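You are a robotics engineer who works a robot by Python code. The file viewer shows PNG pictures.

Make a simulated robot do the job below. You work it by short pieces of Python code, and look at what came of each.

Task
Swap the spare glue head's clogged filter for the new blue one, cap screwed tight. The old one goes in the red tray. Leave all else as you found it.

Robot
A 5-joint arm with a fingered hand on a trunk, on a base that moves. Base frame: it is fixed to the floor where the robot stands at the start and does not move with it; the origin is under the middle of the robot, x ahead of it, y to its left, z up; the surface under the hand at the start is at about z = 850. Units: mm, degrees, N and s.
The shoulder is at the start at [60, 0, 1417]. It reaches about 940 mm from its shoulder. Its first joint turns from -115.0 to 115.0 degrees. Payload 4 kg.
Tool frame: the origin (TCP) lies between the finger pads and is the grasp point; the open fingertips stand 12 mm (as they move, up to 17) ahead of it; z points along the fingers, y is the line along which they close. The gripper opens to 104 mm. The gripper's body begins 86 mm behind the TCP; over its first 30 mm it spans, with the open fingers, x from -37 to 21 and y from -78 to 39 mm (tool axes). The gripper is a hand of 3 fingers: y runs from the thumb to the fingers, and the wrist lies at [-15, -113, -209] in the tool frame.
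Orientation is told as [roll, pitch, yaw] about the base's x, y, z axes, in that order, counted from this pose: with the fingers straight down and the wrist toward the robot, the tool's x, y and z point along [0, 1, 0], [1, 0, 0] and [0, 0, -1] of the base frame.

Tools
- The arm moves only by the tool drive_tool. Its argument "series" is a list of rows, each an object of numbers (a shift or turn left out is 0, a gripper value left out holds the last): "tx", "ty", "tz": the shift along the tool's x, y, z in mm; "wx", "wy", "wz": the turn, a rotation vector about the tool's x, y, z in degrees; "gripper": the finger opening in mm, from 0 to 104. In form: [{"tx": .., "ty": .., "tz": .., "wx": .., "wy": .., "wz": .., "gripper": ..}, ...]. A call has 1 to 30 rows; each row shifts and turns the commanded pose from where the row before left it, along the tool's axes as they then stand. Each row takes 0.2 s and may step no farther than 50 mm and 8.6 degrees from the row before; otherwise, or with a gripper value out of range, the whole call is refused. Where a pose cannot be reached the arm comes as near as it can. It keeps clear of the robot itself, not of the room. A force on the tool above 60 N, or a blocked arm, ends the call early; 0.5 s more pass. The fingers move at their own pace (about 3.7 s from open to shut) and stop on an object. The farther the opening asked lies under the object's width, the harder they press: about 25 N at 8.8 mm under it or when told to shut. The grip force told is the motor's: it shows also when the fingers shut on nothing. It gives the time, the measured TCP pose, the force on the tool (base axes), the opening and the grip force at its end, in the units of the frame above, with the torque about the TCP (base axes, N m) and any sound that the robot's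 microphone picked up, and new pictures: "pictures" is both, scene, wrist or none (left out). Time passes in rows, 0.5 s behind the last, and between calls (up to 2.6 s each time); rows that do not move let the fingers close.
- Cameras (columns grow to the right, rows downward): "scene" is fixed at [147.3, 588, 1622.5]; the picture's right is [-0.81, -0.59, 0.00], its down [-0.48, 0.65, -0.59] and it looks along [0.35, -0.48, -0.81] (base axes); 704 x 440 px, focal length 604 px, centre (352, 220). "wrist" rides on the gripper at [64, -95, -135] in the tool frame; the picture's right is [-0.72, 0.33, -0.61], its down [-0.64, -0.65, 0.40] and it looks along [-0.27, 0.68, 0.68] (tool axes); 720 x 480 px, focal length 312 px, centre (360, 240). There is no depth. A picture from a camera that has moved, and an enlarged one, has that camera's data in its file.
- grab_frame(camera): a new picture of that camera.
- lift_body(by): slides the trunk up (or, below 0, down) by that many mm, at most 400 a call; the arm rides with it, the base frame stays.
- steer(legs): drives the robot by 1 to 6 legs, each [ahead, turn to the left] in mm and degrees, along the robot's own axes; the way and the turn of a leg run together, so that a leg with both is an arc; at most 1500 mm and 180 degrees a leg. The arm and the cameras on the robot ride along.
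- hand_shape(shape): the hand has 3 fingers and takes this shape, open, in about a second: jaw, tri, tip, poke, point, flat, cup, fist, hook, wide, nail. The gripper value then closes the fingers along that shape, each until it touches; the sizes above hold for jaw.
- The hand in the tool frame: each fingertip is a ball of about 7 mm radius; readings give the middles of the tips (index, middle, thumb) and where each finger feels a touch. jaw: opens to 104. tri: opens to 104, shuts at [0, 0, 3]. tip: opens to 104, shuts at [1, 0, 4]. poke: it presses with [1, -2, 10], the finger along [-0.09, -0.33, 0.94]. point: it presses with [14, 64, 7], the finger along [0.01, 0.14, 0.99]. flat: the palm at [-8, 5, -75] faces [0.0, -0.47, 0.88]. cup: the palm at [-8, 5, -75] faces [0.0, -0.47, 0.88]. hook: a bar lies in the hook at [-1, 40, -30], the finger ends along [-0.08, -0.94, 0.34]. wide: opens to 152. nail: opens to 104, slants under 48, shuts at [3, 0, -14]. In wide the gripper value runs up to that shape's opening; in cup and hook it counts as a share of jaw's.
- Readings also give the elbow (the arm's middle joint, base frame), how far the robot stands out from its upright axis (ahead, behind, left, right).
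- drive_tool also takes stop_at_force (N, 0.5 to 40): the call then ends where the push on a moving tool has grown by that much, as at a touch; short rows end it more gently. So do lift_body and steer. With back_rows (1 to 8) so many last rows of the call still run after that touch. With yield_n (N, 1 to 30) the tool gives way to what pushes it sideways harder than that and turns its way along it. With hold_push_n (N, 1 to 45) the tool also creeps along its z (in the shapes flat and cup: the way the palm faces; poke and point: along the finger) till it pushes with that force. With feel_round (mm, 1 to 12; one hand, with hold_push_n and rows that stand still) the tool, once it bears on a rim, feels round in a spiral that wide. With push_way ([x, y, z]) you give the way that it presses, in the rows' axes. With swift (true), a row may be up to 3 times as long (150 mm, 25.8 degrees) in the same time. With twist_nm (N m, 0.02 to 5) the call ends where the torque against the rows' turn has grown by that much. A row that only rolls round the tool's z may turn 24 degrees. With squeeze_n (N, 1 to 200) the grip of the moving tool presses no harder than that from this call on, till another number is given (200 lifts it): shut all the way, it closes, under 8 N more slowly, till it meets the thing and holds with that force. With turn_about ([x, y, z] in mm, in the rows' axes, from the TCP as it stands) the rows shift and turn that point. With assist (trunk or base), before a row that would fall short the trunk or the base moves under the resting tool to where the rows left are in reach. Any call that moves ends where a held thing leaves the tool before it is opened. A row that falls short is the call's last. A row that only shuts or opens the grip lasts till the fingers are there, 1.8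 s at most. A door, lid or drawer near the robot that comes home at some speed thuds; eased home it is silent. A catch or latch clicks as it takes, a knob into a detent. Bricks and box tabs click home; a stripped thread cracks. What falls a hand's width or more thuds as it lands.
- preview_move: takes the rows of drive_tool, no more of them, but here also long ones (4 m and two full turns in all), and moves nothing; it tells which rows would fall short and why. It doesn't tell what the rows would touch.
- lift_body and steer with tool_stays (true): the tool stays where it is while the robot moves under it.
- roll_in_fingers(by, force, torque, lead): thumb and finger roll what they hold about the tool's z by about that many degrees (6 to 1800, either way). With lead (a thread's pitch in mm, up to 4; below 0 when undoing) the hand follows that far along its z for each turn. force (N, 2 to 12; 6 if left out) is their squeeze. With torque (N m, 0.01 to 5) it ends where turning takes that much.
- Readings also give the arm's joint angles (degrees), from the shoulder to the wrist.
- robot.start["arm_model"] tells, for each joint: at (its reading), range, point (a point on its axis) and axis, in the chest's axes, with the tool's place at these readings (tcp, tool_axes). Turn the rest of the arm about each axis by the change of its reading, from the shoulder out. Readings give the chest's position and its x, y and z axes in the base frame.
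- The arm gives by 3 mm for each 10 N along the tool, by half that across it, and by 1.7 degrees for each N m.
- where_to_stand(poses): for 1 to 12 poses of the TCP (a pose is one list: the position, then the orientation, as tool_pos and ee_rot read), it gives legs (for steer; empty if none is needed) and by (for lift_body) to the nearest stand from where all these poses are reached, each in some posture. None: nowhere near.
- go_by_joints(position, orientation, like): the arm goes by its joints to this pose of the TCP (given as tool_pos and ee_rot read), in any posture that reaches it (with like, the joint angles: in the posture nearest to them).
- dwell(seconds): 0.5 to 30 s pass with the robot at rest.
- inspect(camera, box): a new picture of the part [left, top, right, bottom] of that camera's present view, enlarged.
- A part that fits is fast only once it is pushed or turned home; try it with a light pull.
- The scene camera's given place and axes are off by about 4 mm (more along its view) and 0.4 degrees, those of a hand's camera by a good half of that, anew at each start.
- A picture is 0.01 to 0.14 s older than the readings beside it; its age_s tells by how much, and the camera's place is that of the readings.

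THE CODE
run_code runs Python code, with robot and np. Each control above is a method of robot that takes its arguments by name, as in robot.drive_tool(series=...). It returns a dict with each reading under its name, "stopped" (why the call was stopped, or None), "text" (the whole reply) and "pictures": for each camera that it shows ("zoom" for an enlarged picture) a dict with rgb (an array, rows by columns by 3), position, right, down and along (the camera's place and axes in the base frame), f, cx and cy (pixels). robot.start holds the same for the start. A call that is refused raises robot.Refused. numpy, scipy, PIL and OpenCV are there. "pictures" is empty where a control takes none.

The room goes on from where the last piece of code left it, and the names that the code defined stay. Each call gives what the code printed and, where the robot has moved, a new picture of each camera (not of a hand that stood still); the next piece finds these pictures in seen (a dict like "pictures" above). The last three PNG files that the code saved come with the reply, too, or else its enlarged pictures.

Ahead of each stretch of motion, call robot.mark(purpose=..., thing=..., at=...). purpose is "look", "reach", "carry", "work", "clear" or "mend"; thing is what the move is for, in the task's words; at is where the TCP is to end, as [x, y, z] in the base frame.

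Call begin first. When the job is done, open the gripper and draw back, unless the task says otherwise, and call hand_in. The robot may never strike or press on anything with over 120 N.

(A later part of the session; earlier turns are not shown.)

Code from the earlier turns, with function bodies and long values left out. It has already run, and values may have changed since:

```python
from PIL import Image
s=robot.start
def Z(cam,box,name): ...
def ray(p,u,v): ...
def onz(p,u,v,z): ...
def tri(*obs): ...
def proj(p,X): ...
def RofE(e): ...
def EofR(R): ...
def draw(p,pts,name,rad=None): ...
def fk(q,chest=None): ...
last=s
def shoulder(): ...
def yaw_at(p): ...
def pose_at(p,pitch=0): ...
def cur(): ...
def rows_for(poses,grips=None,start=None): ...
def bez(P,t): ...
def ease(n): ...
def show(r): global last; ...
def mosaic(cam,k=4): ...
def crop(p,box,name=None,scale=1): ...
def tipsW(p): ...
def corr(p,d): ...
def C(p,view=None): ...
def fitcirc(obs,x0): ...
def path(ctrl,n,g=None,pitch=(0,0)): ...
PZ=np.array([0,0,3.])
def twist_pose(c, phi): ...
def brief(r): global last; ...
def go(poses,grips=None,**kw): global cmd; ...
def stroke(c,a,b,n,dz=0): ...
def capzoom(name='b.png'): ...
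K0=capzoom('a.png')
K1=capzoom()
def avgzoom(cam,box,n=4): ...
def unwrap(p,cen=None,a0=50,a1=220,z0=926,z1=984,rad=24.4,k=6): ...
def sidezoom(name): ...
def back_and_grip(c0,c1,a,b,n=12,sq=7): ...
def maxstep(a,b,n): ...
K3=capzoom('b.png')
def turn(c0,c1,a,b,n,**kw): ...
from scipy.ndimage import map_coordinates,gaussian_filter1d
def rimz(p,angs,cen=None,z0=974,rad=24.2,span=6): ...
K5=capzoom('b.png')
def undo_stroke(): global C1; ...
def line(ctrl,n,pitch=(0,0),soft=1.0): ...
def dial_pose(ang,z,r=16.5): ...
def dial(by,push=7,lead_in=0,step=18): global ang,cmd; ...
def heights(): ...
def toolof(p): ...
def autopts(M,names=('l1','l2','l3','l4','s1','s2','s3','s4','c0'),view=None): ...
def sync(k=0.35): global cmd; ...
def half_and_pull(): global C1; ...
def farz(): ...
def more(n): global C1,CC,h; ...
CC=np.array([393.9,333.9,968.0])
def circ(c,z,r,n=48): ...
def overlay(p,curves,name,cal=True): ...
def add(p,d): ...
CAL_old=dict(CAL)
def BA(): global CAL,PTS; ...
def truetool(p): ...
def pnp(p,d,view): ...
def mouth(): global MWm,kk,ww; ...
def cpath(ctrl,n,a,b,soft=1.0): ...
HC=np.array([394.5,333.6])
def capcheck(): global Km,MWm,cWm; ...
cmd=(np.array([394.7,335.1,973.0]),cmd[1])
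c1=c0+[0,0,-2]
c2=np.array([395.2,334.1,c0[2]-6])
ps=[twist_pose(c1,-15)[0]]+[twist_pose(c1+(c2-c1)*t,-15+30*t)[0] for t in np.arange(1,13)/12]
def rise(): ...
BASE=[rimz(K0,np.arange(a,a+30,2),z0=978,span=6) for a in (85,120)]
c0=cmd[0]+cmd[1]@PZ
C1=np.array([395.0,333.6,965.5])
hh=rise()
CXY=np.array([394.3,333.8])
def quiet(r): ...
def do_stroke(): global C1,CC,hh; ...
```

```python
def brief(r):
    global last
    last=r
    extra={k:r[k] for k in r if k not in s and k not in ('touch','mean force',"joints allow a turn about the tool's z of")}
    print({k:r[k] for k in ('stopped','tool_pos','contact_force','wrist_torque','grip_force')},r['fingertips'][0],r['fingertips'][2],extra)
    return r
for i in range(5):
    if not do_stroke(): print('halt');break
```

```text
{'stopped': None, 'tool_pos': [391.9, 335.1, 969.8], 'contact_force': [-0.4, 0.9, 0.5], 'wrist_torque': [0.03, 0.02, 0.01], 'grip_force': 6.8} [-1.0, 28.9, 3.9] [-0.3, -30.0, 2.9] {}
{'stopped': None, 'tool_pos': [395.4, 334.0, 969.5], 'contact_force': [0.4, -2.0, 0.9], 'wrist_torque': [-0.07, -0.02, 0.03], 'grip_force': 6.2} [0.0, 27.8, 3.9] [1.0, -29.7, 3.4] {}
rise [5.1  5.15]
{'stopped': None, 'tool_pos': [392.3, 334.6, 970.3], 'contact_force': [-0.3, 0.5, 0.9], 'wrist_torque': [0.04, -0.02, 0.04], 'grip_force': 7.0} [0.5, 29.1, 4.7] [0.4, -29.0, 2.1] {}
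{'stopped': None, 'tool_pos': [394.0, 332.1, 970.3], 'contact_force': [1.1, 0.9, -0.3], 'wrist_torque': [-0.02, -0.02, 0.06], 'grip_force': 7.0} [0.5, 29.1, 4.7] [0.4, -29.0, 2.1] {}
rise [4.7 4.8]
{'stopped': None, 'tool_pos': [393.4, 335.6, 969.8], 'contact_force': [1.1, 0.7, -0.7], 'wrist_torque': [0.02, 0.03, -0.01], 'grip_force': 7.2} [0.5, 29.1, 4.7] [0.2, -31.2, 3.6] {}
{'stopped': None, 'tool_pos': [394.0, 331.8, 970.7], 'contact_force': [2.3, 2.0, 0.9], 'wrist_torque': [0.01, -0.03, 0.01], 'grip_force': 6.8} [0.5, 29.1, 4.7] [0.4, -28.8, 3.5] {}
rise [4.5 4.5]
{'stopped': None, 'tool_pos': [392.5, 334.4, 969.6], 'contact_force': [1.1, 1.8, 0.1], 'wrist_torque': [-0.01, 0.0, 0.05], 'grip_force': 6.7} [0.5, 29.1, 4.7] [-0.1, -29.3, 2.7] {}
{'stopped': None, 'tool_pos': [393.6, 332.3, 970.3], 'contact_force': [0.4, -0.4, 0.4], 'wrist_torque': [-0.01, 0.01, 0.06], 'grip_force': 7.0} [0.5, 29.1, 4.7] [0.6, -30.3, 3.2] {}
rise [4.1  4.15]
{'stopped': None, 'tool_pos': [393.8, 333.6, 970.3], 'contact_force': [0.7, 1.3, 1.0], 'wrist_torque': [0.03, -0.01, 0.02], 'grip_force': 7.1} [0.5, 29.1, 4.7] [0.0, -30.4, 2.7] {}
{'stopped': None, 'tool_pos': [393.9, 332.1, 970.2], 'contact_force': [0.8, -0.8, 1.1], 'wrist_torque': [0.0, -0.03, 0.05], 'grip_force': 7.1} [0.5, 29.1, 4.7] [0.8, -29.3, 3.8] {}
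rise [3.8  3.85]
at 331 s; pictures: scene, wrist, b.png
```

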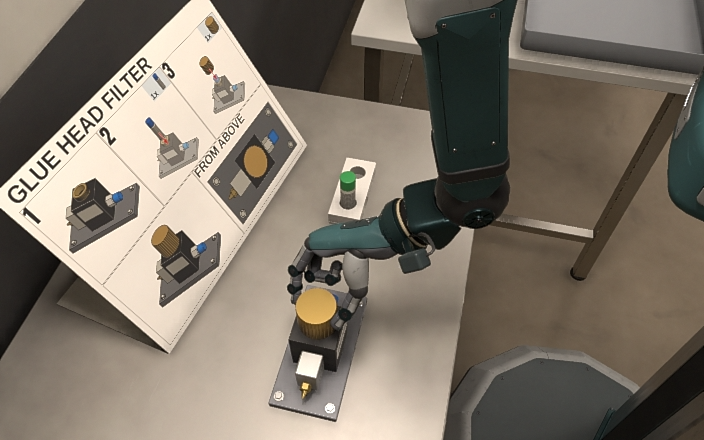

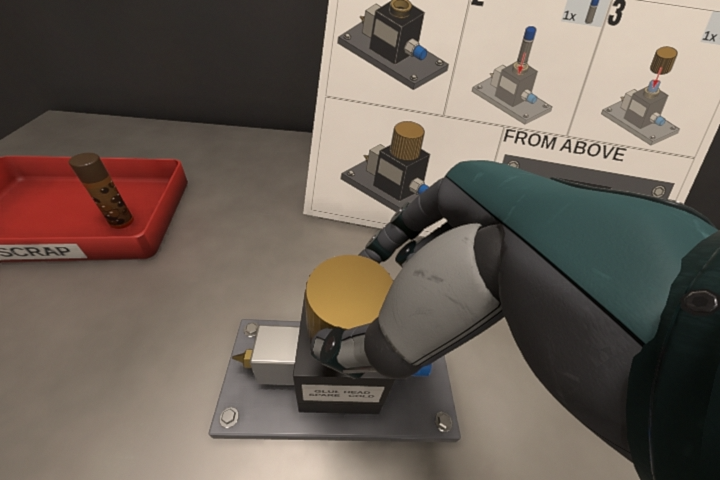

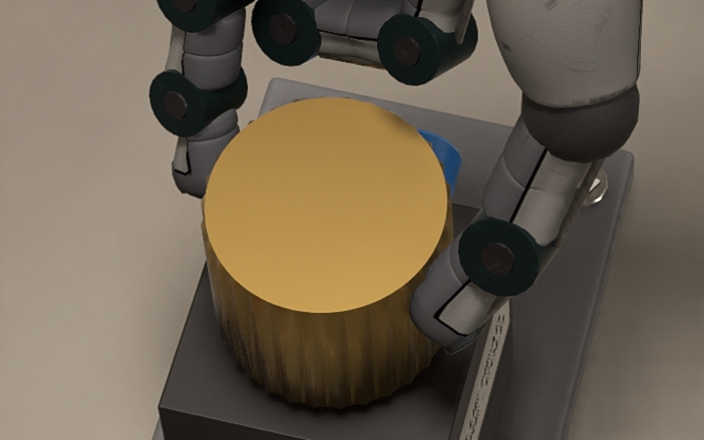

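```python
for i in range(6):
    if not do_stroke(): print('halt');break
```

```text
{'stopped': None, 'tool_pos': [390.3, 333.9, 970.3], 'contact_force': [0.8, 1.4, 0.4], 'wrist_torque': [0.01, 0.01, 0.02], 'grip_force': 7.2} [0.5, 29.1, 4.7] [0.0, -28.8, 3.3] {}
{'stopped': None, 'tool_pos': [394.8, 331.0, 968.8], 'contact_force': [0.5, -1.3, -0.2], 'wrist_torque': [-0.04, -0.05, 0.07], 'grip_force': 6.7} [0.4, 28.1, 5.1] [0.1, -29.8, 3.3] {}
rise [3.55 3.55]
{'stopped': None, 'tool_pos': [394.1, 335.0, 968.9], 'contact_force': [1.0, -0.5, 0.4], 'wrist_torque': [0.0, 0.02, -0.04], 'grip_force': 6.8} [-0.3, 29.0, 4.0] [-0.5, -31.1, 1.7] {}
{'stopped': None, 'tool_pos': [394.2, 332.4, 968.9], 'contact_force': [-0.5, 0.2, -0.3], 'wrist_torque': [0.0, -0.02, 0.05], 'grip_force': 7.3} [-0.3, 29.0, 4.0] [0.7, -30.7, 3.0] {}
rise [3.2  3.25]
{'stopped': None, 'tool_pos': [393.5, 334.3, 970.7], 'contact_force': [0.4, 0.5, 0.8], 'wrist_torque': [-0.01, -0.05, 0.01], 'grip_force': 7.0} [0.2, 27.0, 4.2] [-1.0, -30.6, 2.6] {}
{'stopped': None, 'tool_pos': [394.1, 332.0, 969.2], 'contact_force': [2.2, -1.5, 0.4], 'wrist_torque': [-0.01, -0.05, 0.05], 'grip_force': 7.1} [-0.6, 28.6, 3.6] [-1.0, -30.6, 2.6] {}
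rise [2.85 2.9 ]
{'stopped': None, 'tool_pos': [391.3, 332.6, 969.0], 'contact_force': [0.8, 0.9, 0.9], 'wrist_torque': [-0.03, -0.02, -0.04], 'grip_force': 6.9} [0.1, 29.6, 4.1] [0.7, -28.9, 2.6] {}
{'stopped': None, 'tool_pos': [394.0, 332.2, 969.9], 'contact_force': [-0.3, -1.7, 1.9], 'wrist_torque': [-0.01, -0.05, 0.06], 'grip_force': 7.1} [0.6, 28.3, 4.3] [0.6, -29.9, 3.1] {}
rise [2.6 2.6]
{'stopped': None, 'tool_pos': [392.9, 333.1, 969.6], 'contact_force': [-0.5, 1.5, -0.1], 'wrist_torque': [-0.03, -0.02, 0.03], 'grip_force': 7.2} [-0.1, 28.7, 4.3] [-0.5, -30.0, 2.7] {}
{'stopped': None, 'tool_pos': [394.1, 332.3, 968.0], 'contact_force': [1.5, -1.4, -0.4], 'wrist_torque': [-0.06, -0.02, 0.07], 'grip_force': 7.1} [0.0, 28.4, 4.4] [-0.5, -30.0, 2.7] {}
rise [2.2 2.3]
{'stopped': None, 'tool_pos': [392.1, 333.7, 968.4], 'contact_force': [-0.3, 0.1, 0.0], 'wrist_torque': [-0.02, 0.03, -0.01], 'grip_force': 6.8} [-0.3, 29.6, 3.7] [-0.5, -30.0, 2.7] {}
{'stopped': None, 'tool_pos': [394.2, 332.1, 969.2], 'contact_force': [1.1, -2.2, -0.3], 'wrist_torque': [-0.04, 0.0, 0.09], 'grip_force': 7.3} [0.2, 28.3, 4.0] [1.0, -29.7, 3.3] {}
rise [2. 2.]
at 393 s; pictures: scene, wrist, b.png
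```

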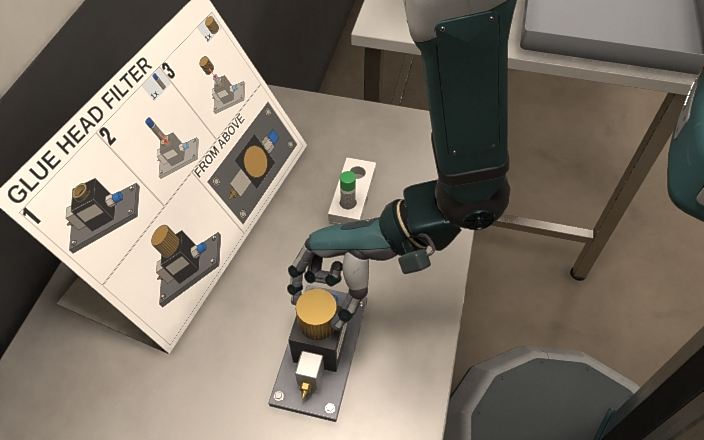

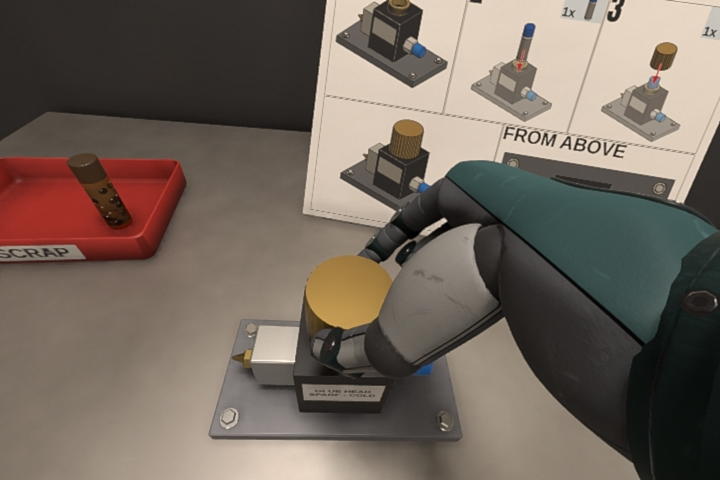

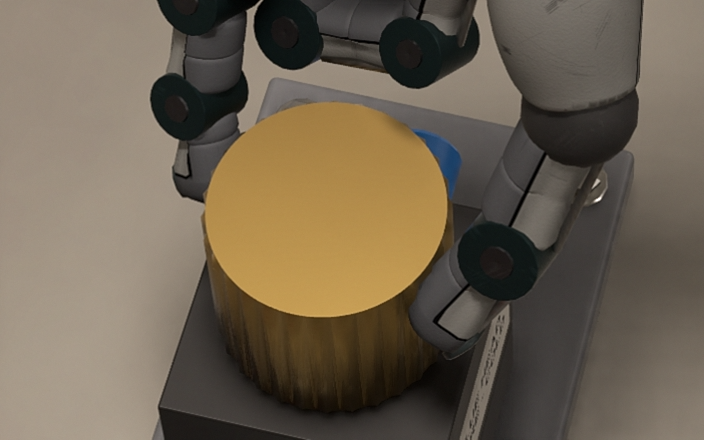

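```python
for i in range(5):
    if not do_stroke(): print('halt');break
```

```text
{'stopped': None, 'tool_pos': [394.0, 335.3, 968.1], 'contact_force': [0.6, 0.8, -0.8], 'wrist_torque': [0.05, 0.01, -0.03], 'grip_force': 7.0} [0.2, 28.3, 4.0] [0.0, -30.0, 2.7] {}
{'stopped': None, 'tool_pos': [394.1, 331.9, 968.0], 'contact_force': [1.6, -1.6, -0.4], 'wrist_torque': [-0.01, -0.05, 0.04], 'grip_force': 7.2} [-1.4, 28.5, 3.8] [0.0, -30.0, 2.7] {}
rise [1.6  1.65]
{'stopped': None, 'tool_pos': [394.0, 333.9, 968.1], 'contact_force': [0.9, -0.8, -0.6], 'wrist_torque': [0.02, -0.02, 0.01], 'grip_force': 6.3} [0.1, 28.4, 4.3] [0.0, -30.0, 2.7] {}
{'stopped': None, 'tool_pos': [393.7, 332.2, 967.0], 'contact_force': [-1.0, 0.5, 0.1], 'wrist_torque': [-0.02, 0.01, 0.06], 'grip_force': 7.2} [0.1, 28.4, 4.3] [0.2, -29.4, 3.1] {}
rise [1.35 1.35]
{'stopped': None, 'tool_pos': [392.9, 333.6, 966.2], 'contact_force': [0.1, 0.5, -0.1], 'wrist_torque': [0.02, 0.01, 0.04], 'grip_force': 6.6} [0.1, 28.4, 4.3] [0.2, -30.3, 3.1] {}
{'stopped': None, 'tool_pos': [393.8, 331.4, 967.4], 'contact_force': [0.6, -0.9, 0.2], 'wrist_torque': [-0.04, -0.02, 0.05], 'grip_force': 6.9} [0.1, 28.4, 4.3] [1.3, -30.4, 2.5] {}
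rise [1.05 1.05]
{'stopped': None, 'tool_pos': [393.5, 334.3, 966.7], 'contact_force': [1.3, 1.3, 0.1], 'wrist_torque': [-0.01, -0.01, -0.05], 'grip_force': 7.1} [0.1, 28.4, 4.3] [0.0, -29.5, 2.5] {}
{'stopped': None, 'tool_pos': [394.4, 332.8, 967.4], 'contact_force': [0.0, 0.2, 0.2], 'wrist_torque': [-0.03, -0.01, 0.05], 'grip_force': 6.9} [0.6, 27.2, 4.6] [0.9, -30.3, 2.5] {}
rise [0.75 0.75]
{'stopped': None, 'tool_pos': [392.0, 333.8, 967.9], 'contact_force': [0.7, 0.6, 0.9], 'wrist_torque': [0.04, 0.02, 0.02], 'grip_force': 6.8} [0.6, 27.2, 4.6] [0.2, -30.3, 2.9] {}
{'stopped': None, 'tool_pos': [395.3, 332.9, 966.1], 'contact_force': [1.7, -1.9, 1.3], 'wrist_torque': [-0.05, -0.06, 0.05], 'grip_force': 6.8} [0.0, 29.4, 4.0] [0.2, -30.3, 2.9] {}
rise [0.35 0.4 ]
at 445 s; pictures: scene, wrist, b.png
```

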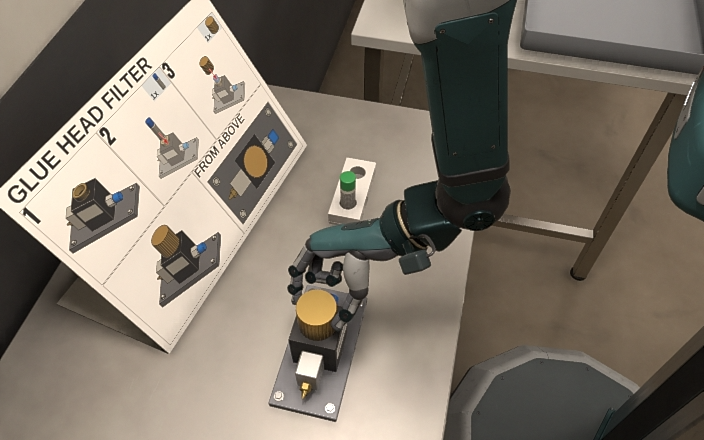

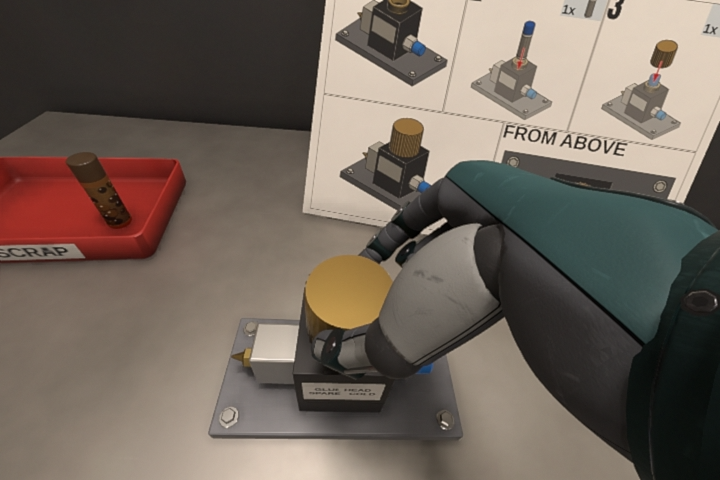

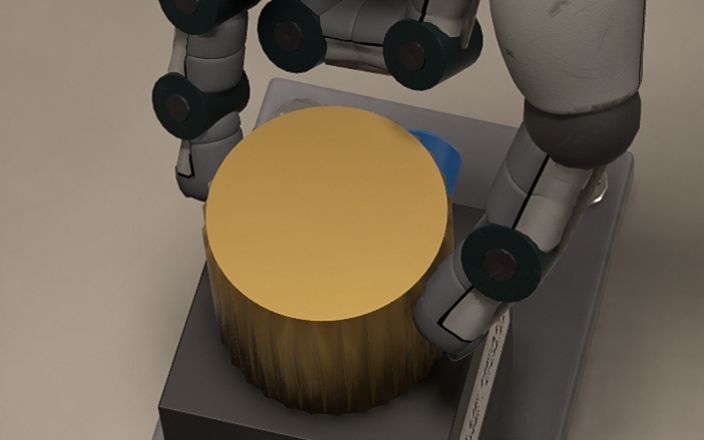

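```python
CC=np.array([*CXY,962.3])
r=back_and_grip(cmd[0]+cmd[1]@PZ,CC,35,-35,19,sq=12);sync()
C1=CC+[0,0,-0.4];r=turn(CC,C1,-35,35,19,twist_nm=0.45);sync();print(r['ee_rot'])
hh=rise();print(hh)
KA=capzoom('b.png');Image.fromarray(np.vstack([unwrap(K0),unwrap(KA)])).save('a.png')
```

```text
{'stopped': None, 'tool_pos': [390.9, 333.6, 965.2], 'contact_force': [0.1, 1.4, -0.4], 'wrist_torque': [0.0, -0.03, -0.02], 'grip_force': 12.3} [0.0, 29.4, 4.0] [1.3, -28.7, 2.8] {}
{'stopped': None, 'tool_pos': [394.5, 333.2, 965.5], 'contact_force': [0.4, -1.0, 0.4], 'wrist_torque': [-0.06, -0.01, 0.06], 'grip_force': 12.0} [0.0, 28.2, 4.3] [0.5, -28.7, 3.0] {}
[35.0, -0.1, 3.2]
[0.1 0.1]
at 455 s; pictures: scene, wrist, b.png, a.png
```

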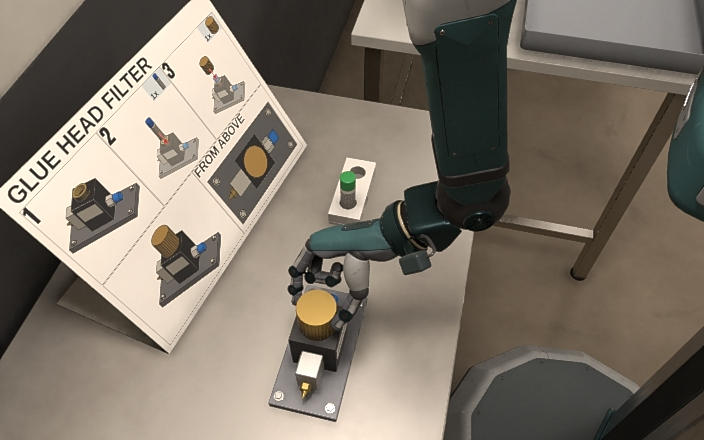

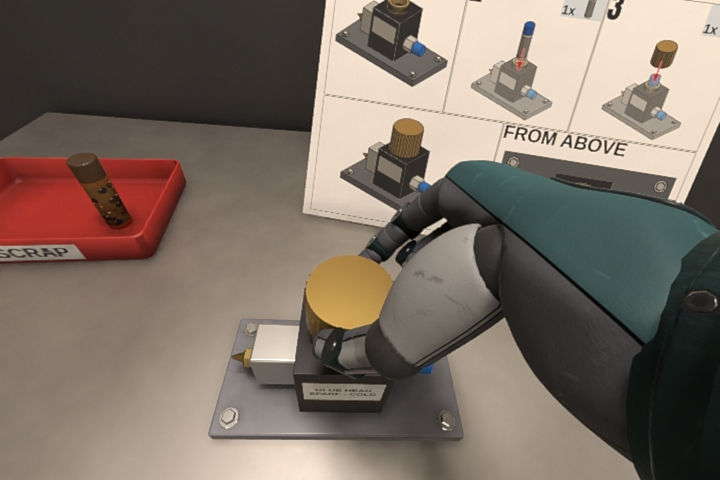

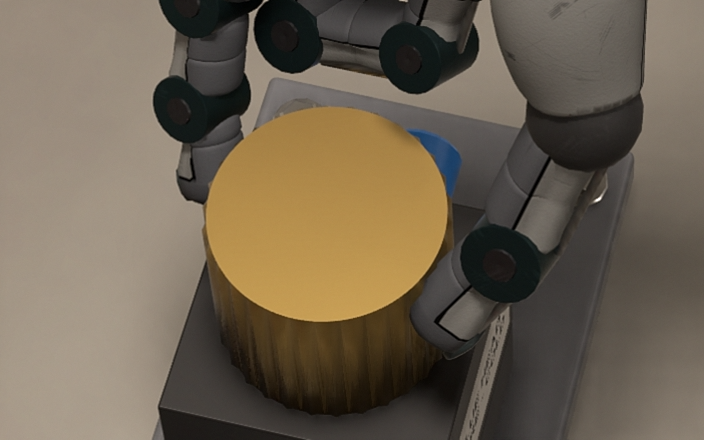

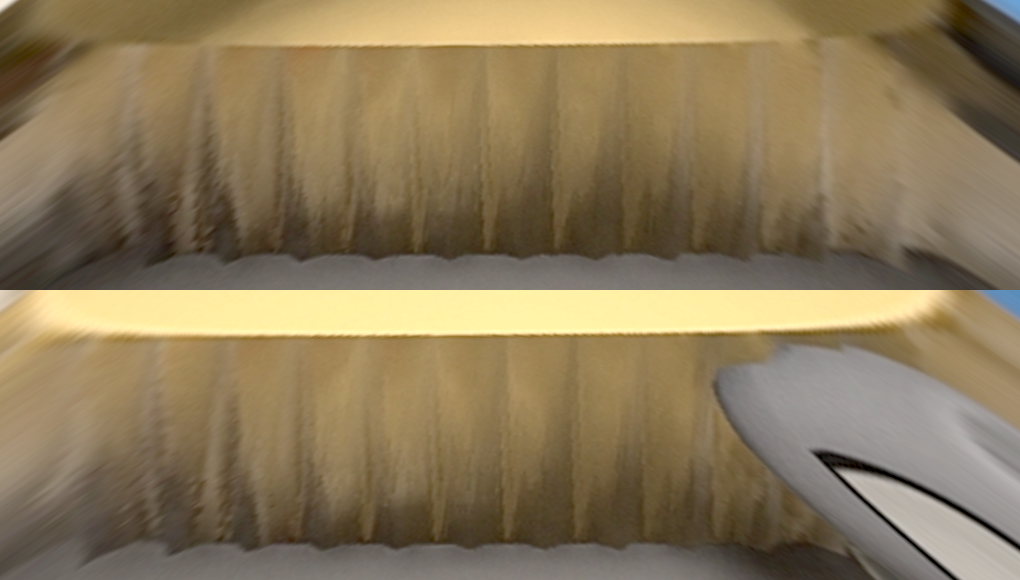

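```python
CC=np.array([*CXY,962.0]);c0=cmd[0]+cmd[1]@PZ;n=17
ps=[twist_pose(c0+(CC-c0)*t,35-60*t)[0] for t in (0.5*ease(n)+0.5*np.arange(1,n+1)/n)]
r=go([cmd]+ps+[ps[-1]],[58]+[None]*(n-1)+[54,20],squeeze_n=24);sync()
ps=[twist_pose(CC,p)[0] for p in (-23,-20,-17,-14,-11,-8.5,-6,-4,-2,0,2,4)]
r=go(ps,twist_nm=0.55);print(r['ee_rot'],r['touch'])
hh=rise();print(hh)
KB_=capzoom('b.png');Image.fromarray(np.vstack([unwrap(K0),unwrap(KB_)])).save('a.png')
```

```text
{'stopped': None, 'tool_pos': [392.2, 334.2, 967.2], 'contact_force': [-2.0, 0.2, 0.0], 'wrist_torque': [-0.04, -0.04, 0.07], 'grip_force': 23.9} [-0.7, 29.1, 3.2] [0.5, -28.7, 3.0] {}
{'stopped': None, 'tool_pos': [393.6, 333.2, 966.8], 'contact_force': [0.4, -1.4, 2.7], 'wrist_torque': [0.0, -0.06, 0.3], 'grip_force': 23.9} [0.2, 28.0, 4.1] [-3.9, -27.3, 3.1] {}
[3.8, -0.3, 37.8] [[0.4, 23.8, 3.9], None, [-3.9, -23.9, 2.2]]
[0. 0.]
at 464 s; pictures: scene, wrist, b.png, a.png
```

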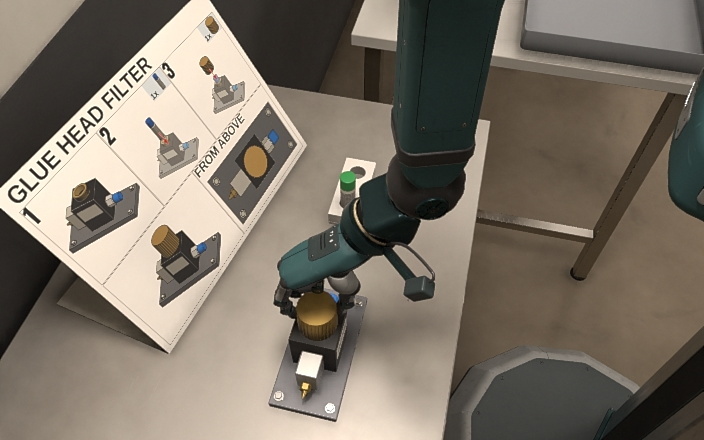

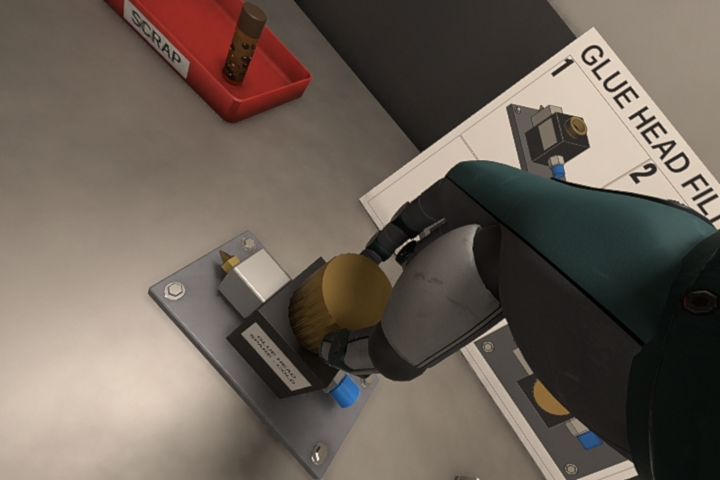

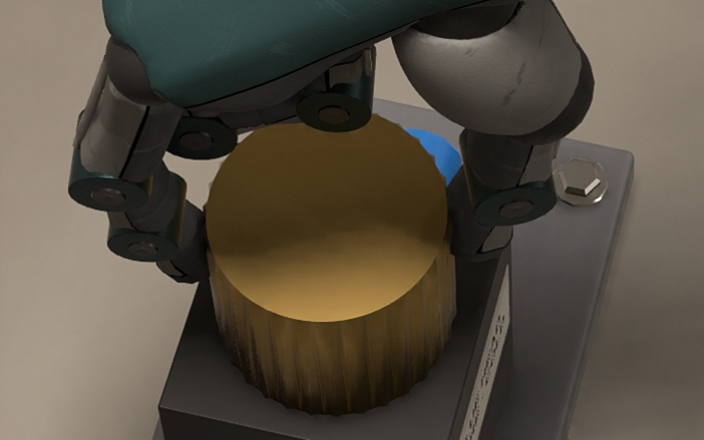

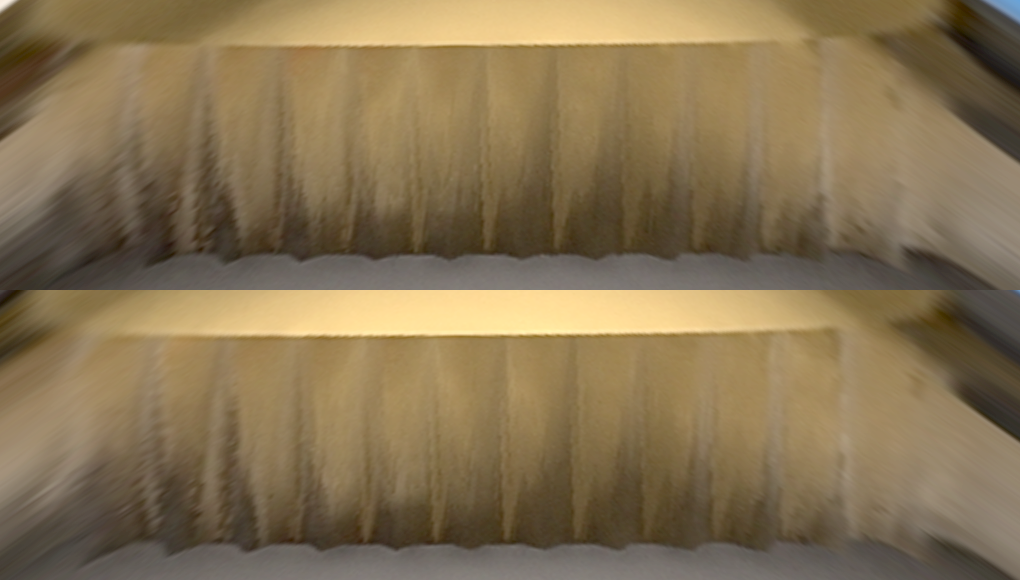

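```python
ps=[twist_pose(CC,p)[0] for p in (5.5,7,8.5,10,11.5,13)]
r=go(ps,twist_nm=0.4);print(r['ee_rot'],r['touch'])
hh=rise();print(hh)
KC_=capzoom('b.png');Image.fromarray(np.vstack([unwrap(KB_),unwrap(KC_)])).save('a.png')
```

```text
{'stopped': None, 'tool_pos': [394.0, 332.9, 966.7], 'contact_force': [0.7, -3.9, 1.2], 'wrist_torque': [-0.06, -0.06, 0.41], 'grip_force': 24.2} [0.2, 28.0, 4.1] [-1.5, -28.5, 3.7] {}
[13.0, -0.2, 25.5] [[0.2, 24.1, 4.3], None, [-2.2, -24.4, 3.3]]
[-0.1  -0.05]
at 465 s; pictures: scene, wrist, b.png, a.png
```

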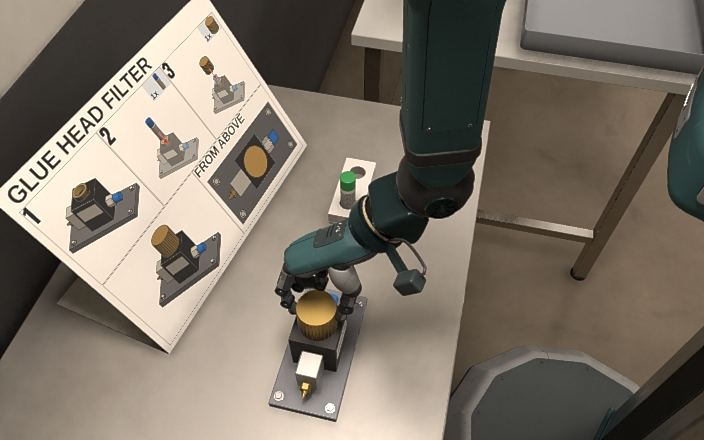

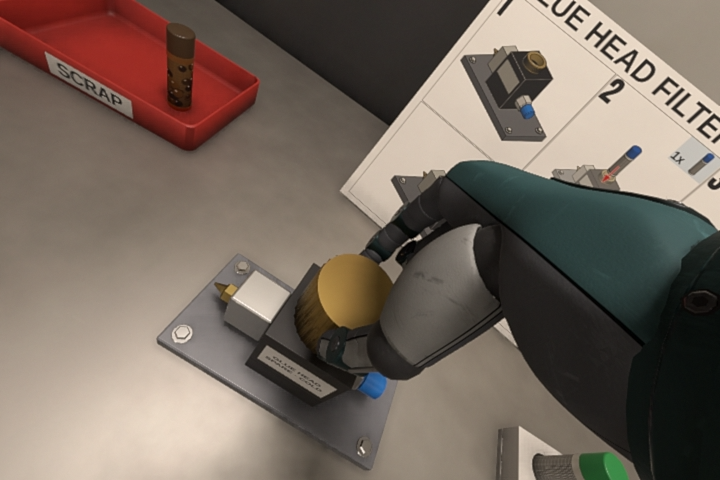

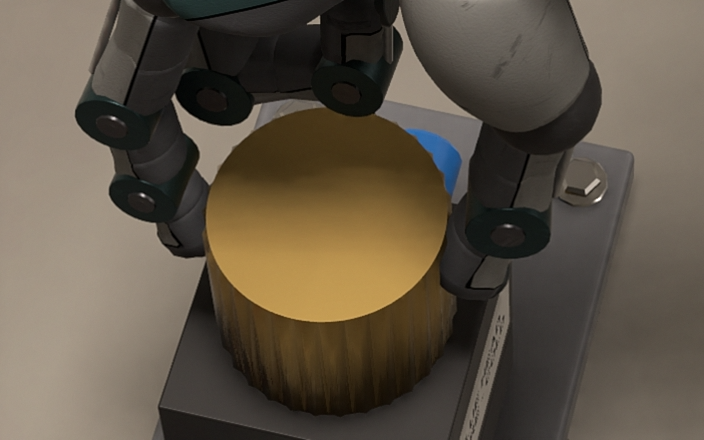

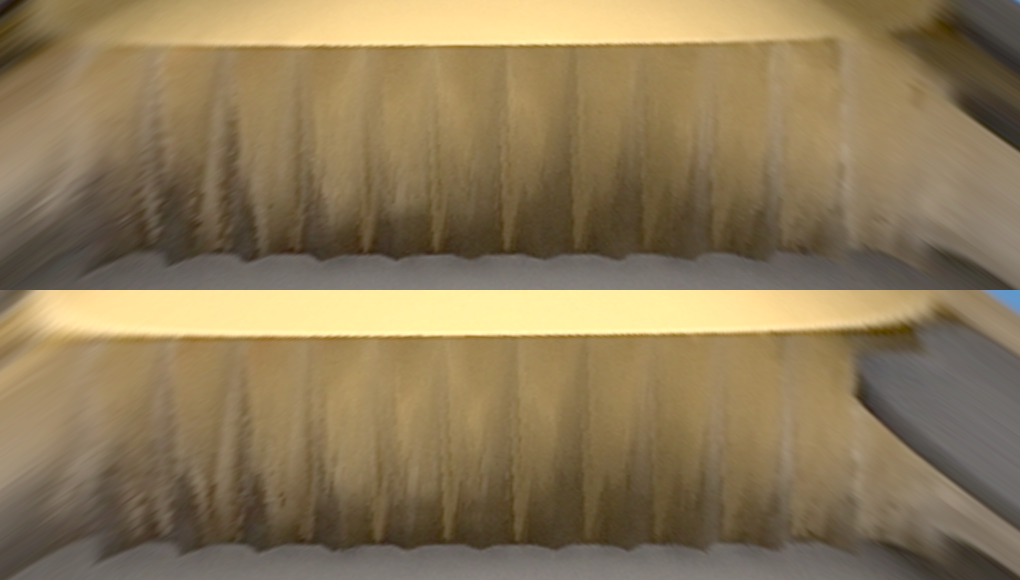

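```python
ps=[twist_pose(CC,p)[0] for p in (14.5,16,17.5,19,20.5,22,23.5,25)]
r=go(ps,twist_nm=0.3);print(r['ee_rot'],r['touch'])
hh=rise();print(hh)
KD_=capzoom('b.png');Image.fromarray(np.vstack([unwrap(KC_),unwrap(KD_)])).save('a.png')
```

```text
{'stopped': None, 'tool_pos': [393.1, 337.4, 967.3], 'contact_force': [-4.6, 8.2, -0.8], 'wrist_torque': [0.0, -0.13, 0.35], 'grip_force': 24.5} [0.2, 28.0, 4.1] [8.2, -24.1, 1.7] {}
[24.7, -0.3, 12.4] [[0.4, 22.9, 2.9], None, [6.9, -20.5, 2.9]]
[0. 0.]
at 468 s; pictures: scene, wrist, b.png, a.png
```

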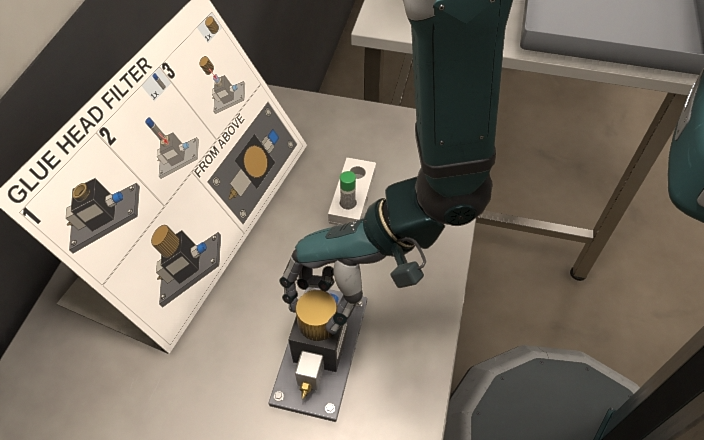

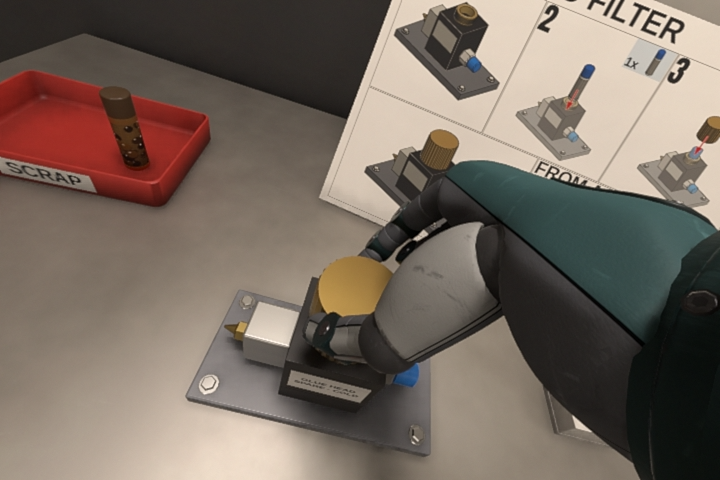

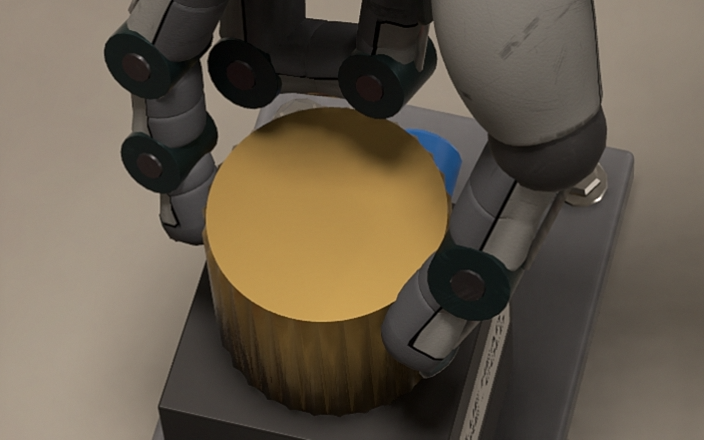

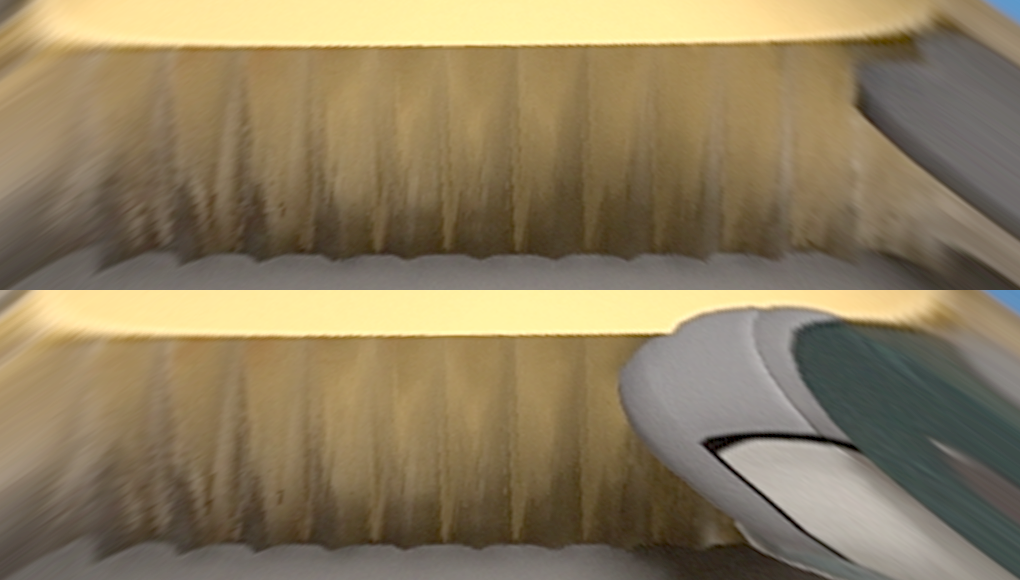

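```python
def finez(p,angs,z0=974.8,rad=24.2):
    q=corr(p,CAL_old['s']);im=(p['rgb'].astype(float)/255);g=im[...,0]+im[...,1];out=[]
    zs=np.arange(z0-2.5,z0+2.5,.02)
    for a in np.radians(angs):
        X=np.stack([np.full_like(zs,394.3+rad*np.cos(a)),np.full_like(zs,333.4+rad*np.sin(a)),zs],-1)
        uv=proj(q,X)-.5
        v=map_coordinates(g,[uv[:,1],uv[:,0]],order=3)
        d=np.abs(gaussian_filter1d(v,20,order=1,mode='nearest'));out.append(zs[np.argmax(d)])
    return np.array(out)
for nm,an in (('near',np.arange(95,152,.5)),('far',np.arange(-60,-25,.5))):
    ref=finez(K3,an)
    print(nm)
    for n,K in dict(K0=K0,K1=K1,K3=K3,K5=K5,KA=KA,KB=KB_,KC=KC_,KD=KD_).items():
        d=finez(K,an)-ref;m=np.median(d);k=np.abs(d-m)<.3;print(' ',n,round(d[k].mean(),3),round(d[k].std()/np.sqrt(k.sum()/4),3),k.sum())
```

```text
near
  K0 -0.143 0.013 114
  K1 -0.058 0.014 114
  K3 0.0 0.0 114
  K5 0.308 0.011 114
  KA -0.018 0.006 114
  KB -0.11 0.012 114
  KC -0.176 0.011 114
  KD -0.115 0.012 114
far
  K0 0.115 0.062 4
  K1 0.245 0.103 11
  K3 0.0 0.0 70
  K5 0.287 0.024 67
  KA -0.023 0.021 70
  KB -1.08 0.099 7
  KC -0.206 0.027 41
  KD -0.165 0.022 66
at 468 s; pictures: none, as the robot has not moved
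```

```python
robot.mark(purpose='work',thing='cap of the spare glue head',at=[*HC,965])
c0=cmd[0]+cmd[1]@PZ;n=10;CC=np.array([*CXY,961.0])
ps=[twist_pose(c0+(CC-c0)*t,25-35*t)[0] for t in (0.5*ease(n)+0.5*np.arange(1,n+1)/n)]
r=go([cmd]+ps+[ps[-1]],[60]+[None]*(n-1)+[54,20],squeeze_n=24);sync();print(r['touch'])
KE_=capzoom('b.png')
assert abs(r['fingertips'][2][0])<3 and np.linalg.norm(r['contact_force'])<6
xd=cmd[1][:,0]*[1,1,0]
ps=[twist_pose(CC-xd*1.5*t,-10+12*t)[0] for t in np.arange(1,8)/7]
r=go(ps,twist_nm=0.5);print(r['ee_rot'],r['touch'])
KF_=capzoom('b.png');Image.fromarray(np.vstack([unwrap(KD_),unwrap(KE_),unwrap(KF_)])).save('a.png')
```

```text
{'stopped': None, 'tool_pos': [394.5, 332.2, 965.1], 'contact_force': [-0.7, -1.8, 0.0], 'wrist_torque': [0.02, 0.0, 0.0], 'grip_force': 24.2} [0.2, 28.0, 4.1] [0.3, -28.6, 3.7] {}
[[0.1, 25.2, 4.1], None, [0.3, -23.2, 2.8]]
{'stopped': 'stopped in row 7: the torque grew by the amount asked; the commanded pose is now the measured one', 'tool_pos': [391.9, 336.2, 964.7], 'contact_force': [6.0, -9.7, 0.7], 'wrist_torque': [-0.04, -0.05, 0.51], 'grip_force': 24.3} [1.2, 26.6, 5.1] [-7.5, -27.9, 2.0] {'stopped in row 7': 'the torque grew by the amount asked; the commanded pose is now the measured one'}
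[1.4, -0.2, 41.7] [[-0.5, 24.5, 3.9], None, [-6.3, -23.7, 1.7]]
at 476 s; pictures: scene, wrist, b.png, a.png
```

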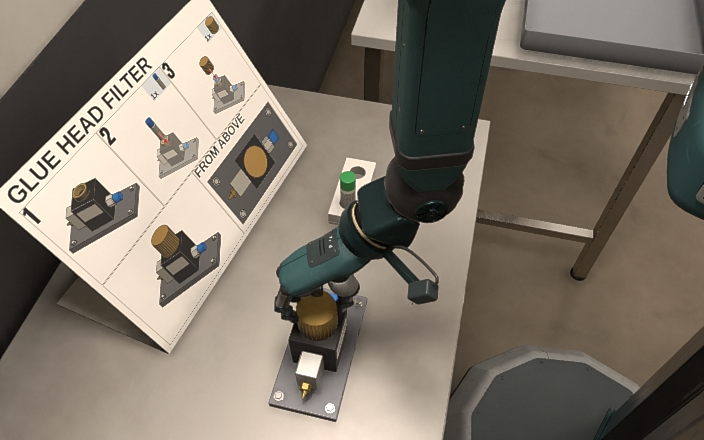

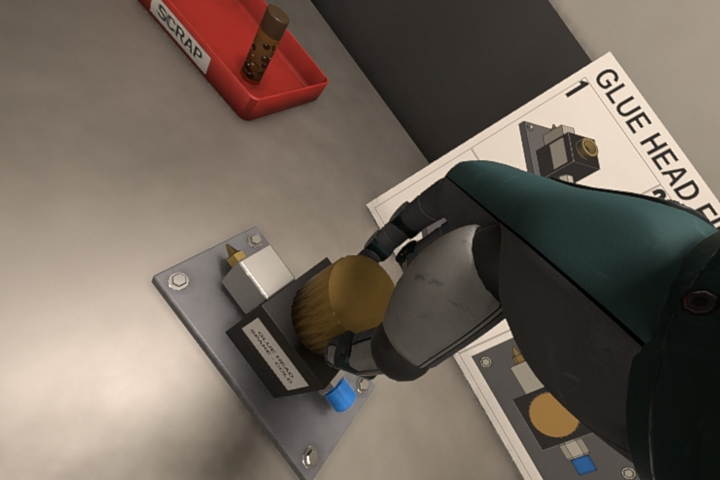

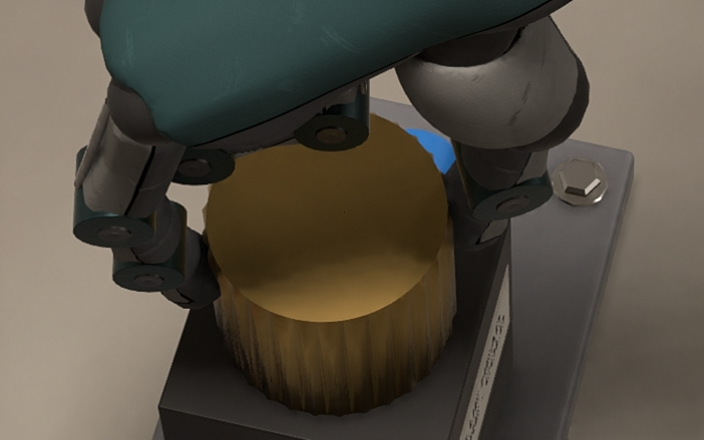

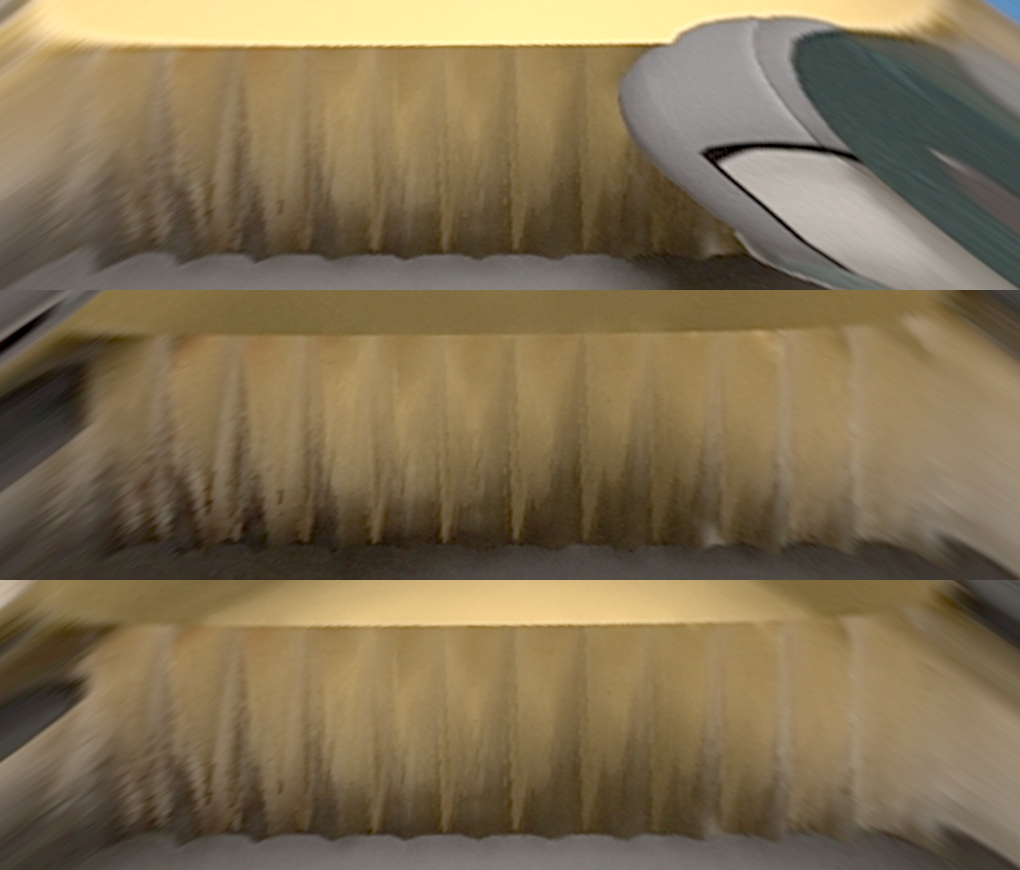

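```python
END=[345,285,1060]
robot.mark(purpose='clear',thing='cap of the spare glue head',at=END)
ps=[cmd]+line([[*HC,1010],[*HC,1045],END],10)
r=go(ps,[62,70,78,86,94,104]+[None]*5)
KG=capzoom('b.png');Image.fromarray(np.vstack([unwrap(KF_),unwrap(KG)])).save('a.png')
for an in (np.arange(95,152,.5),np.arange(-60,-25,.5)): print(np.median(finez(KG,an)-finez(K3,an)))
Z('scene',[230,130,450,430],'b.png');Z('wrist',[80,0,440,240],'c.png');
```

```text
{'stopped': None, 'tool_pos': [345.2, 286.2, 1059.5], 'contact_force': [0.0, -1.1, -0.2], 'wrist_torque': [0.01, -0.01, -0.02], 'grip_force': 0.0} [0.2, 58.3, 2.2] [-0.6, -58.6, 1.7] {}
-0.1799999999998363
-0.15999999999985448
at 484 s; pictures: scene, wrist, a.png, b.png, c.png
```

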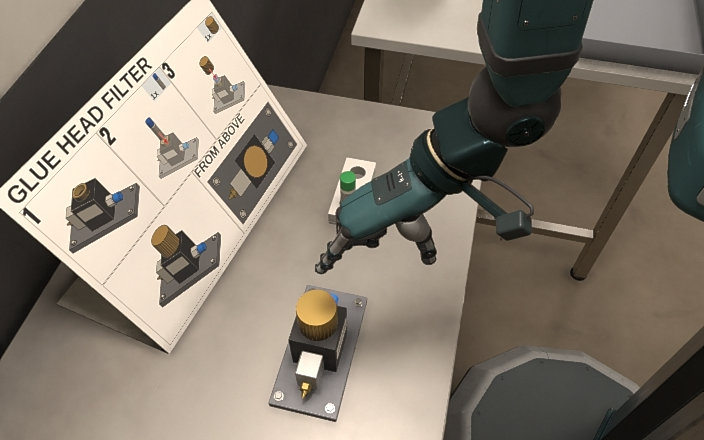

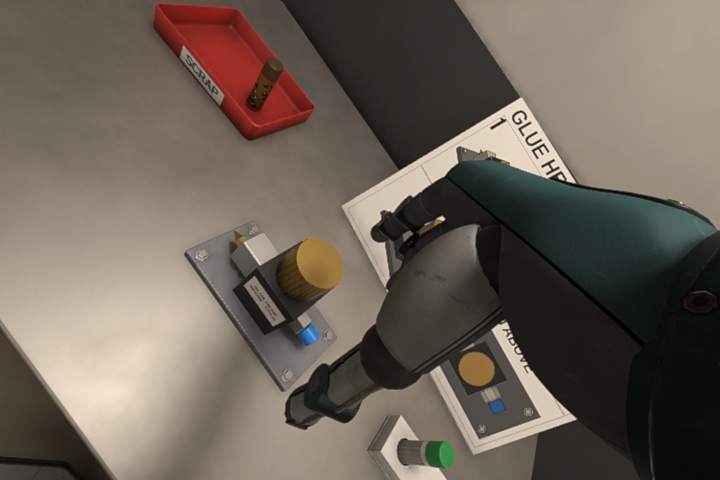

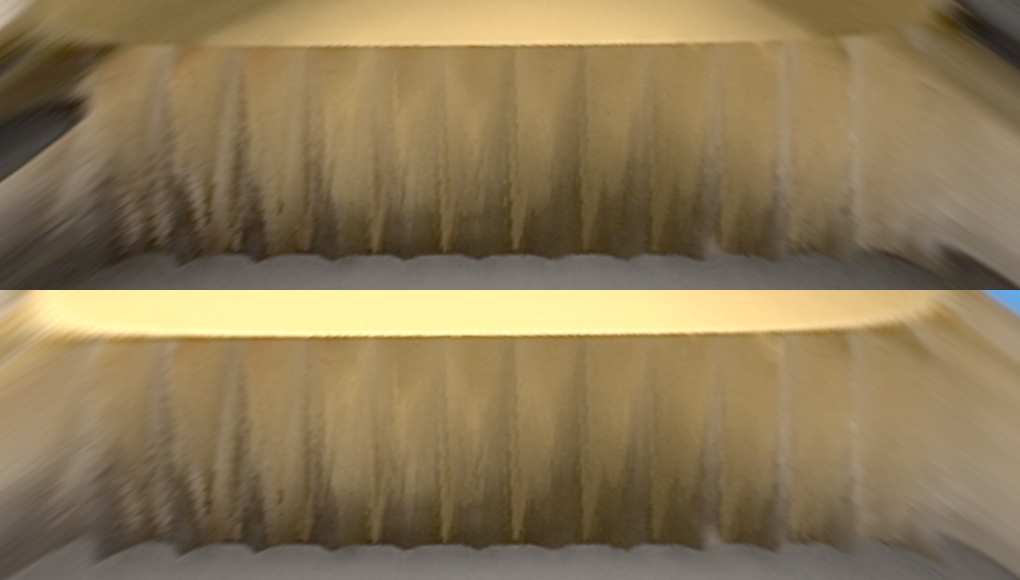

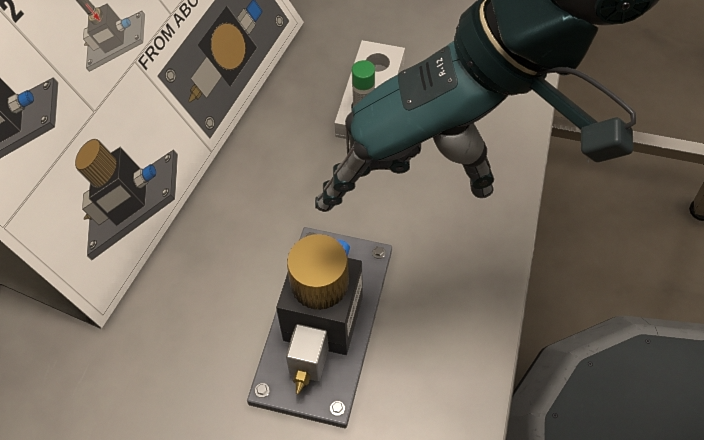

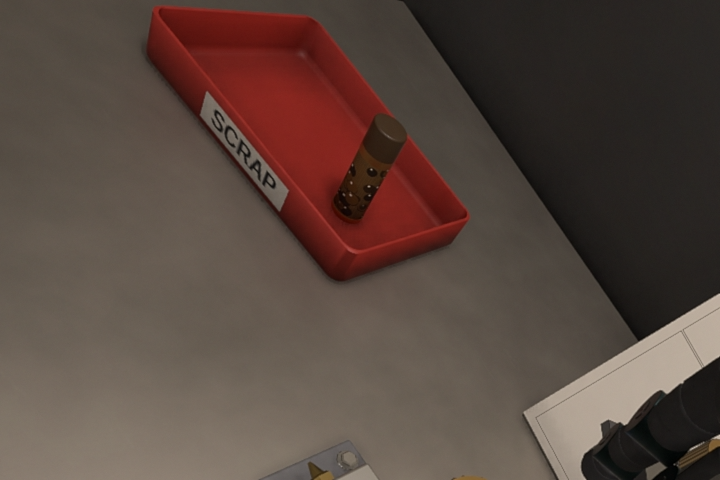

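Request:
hand_in()

```text
Handed in.
```

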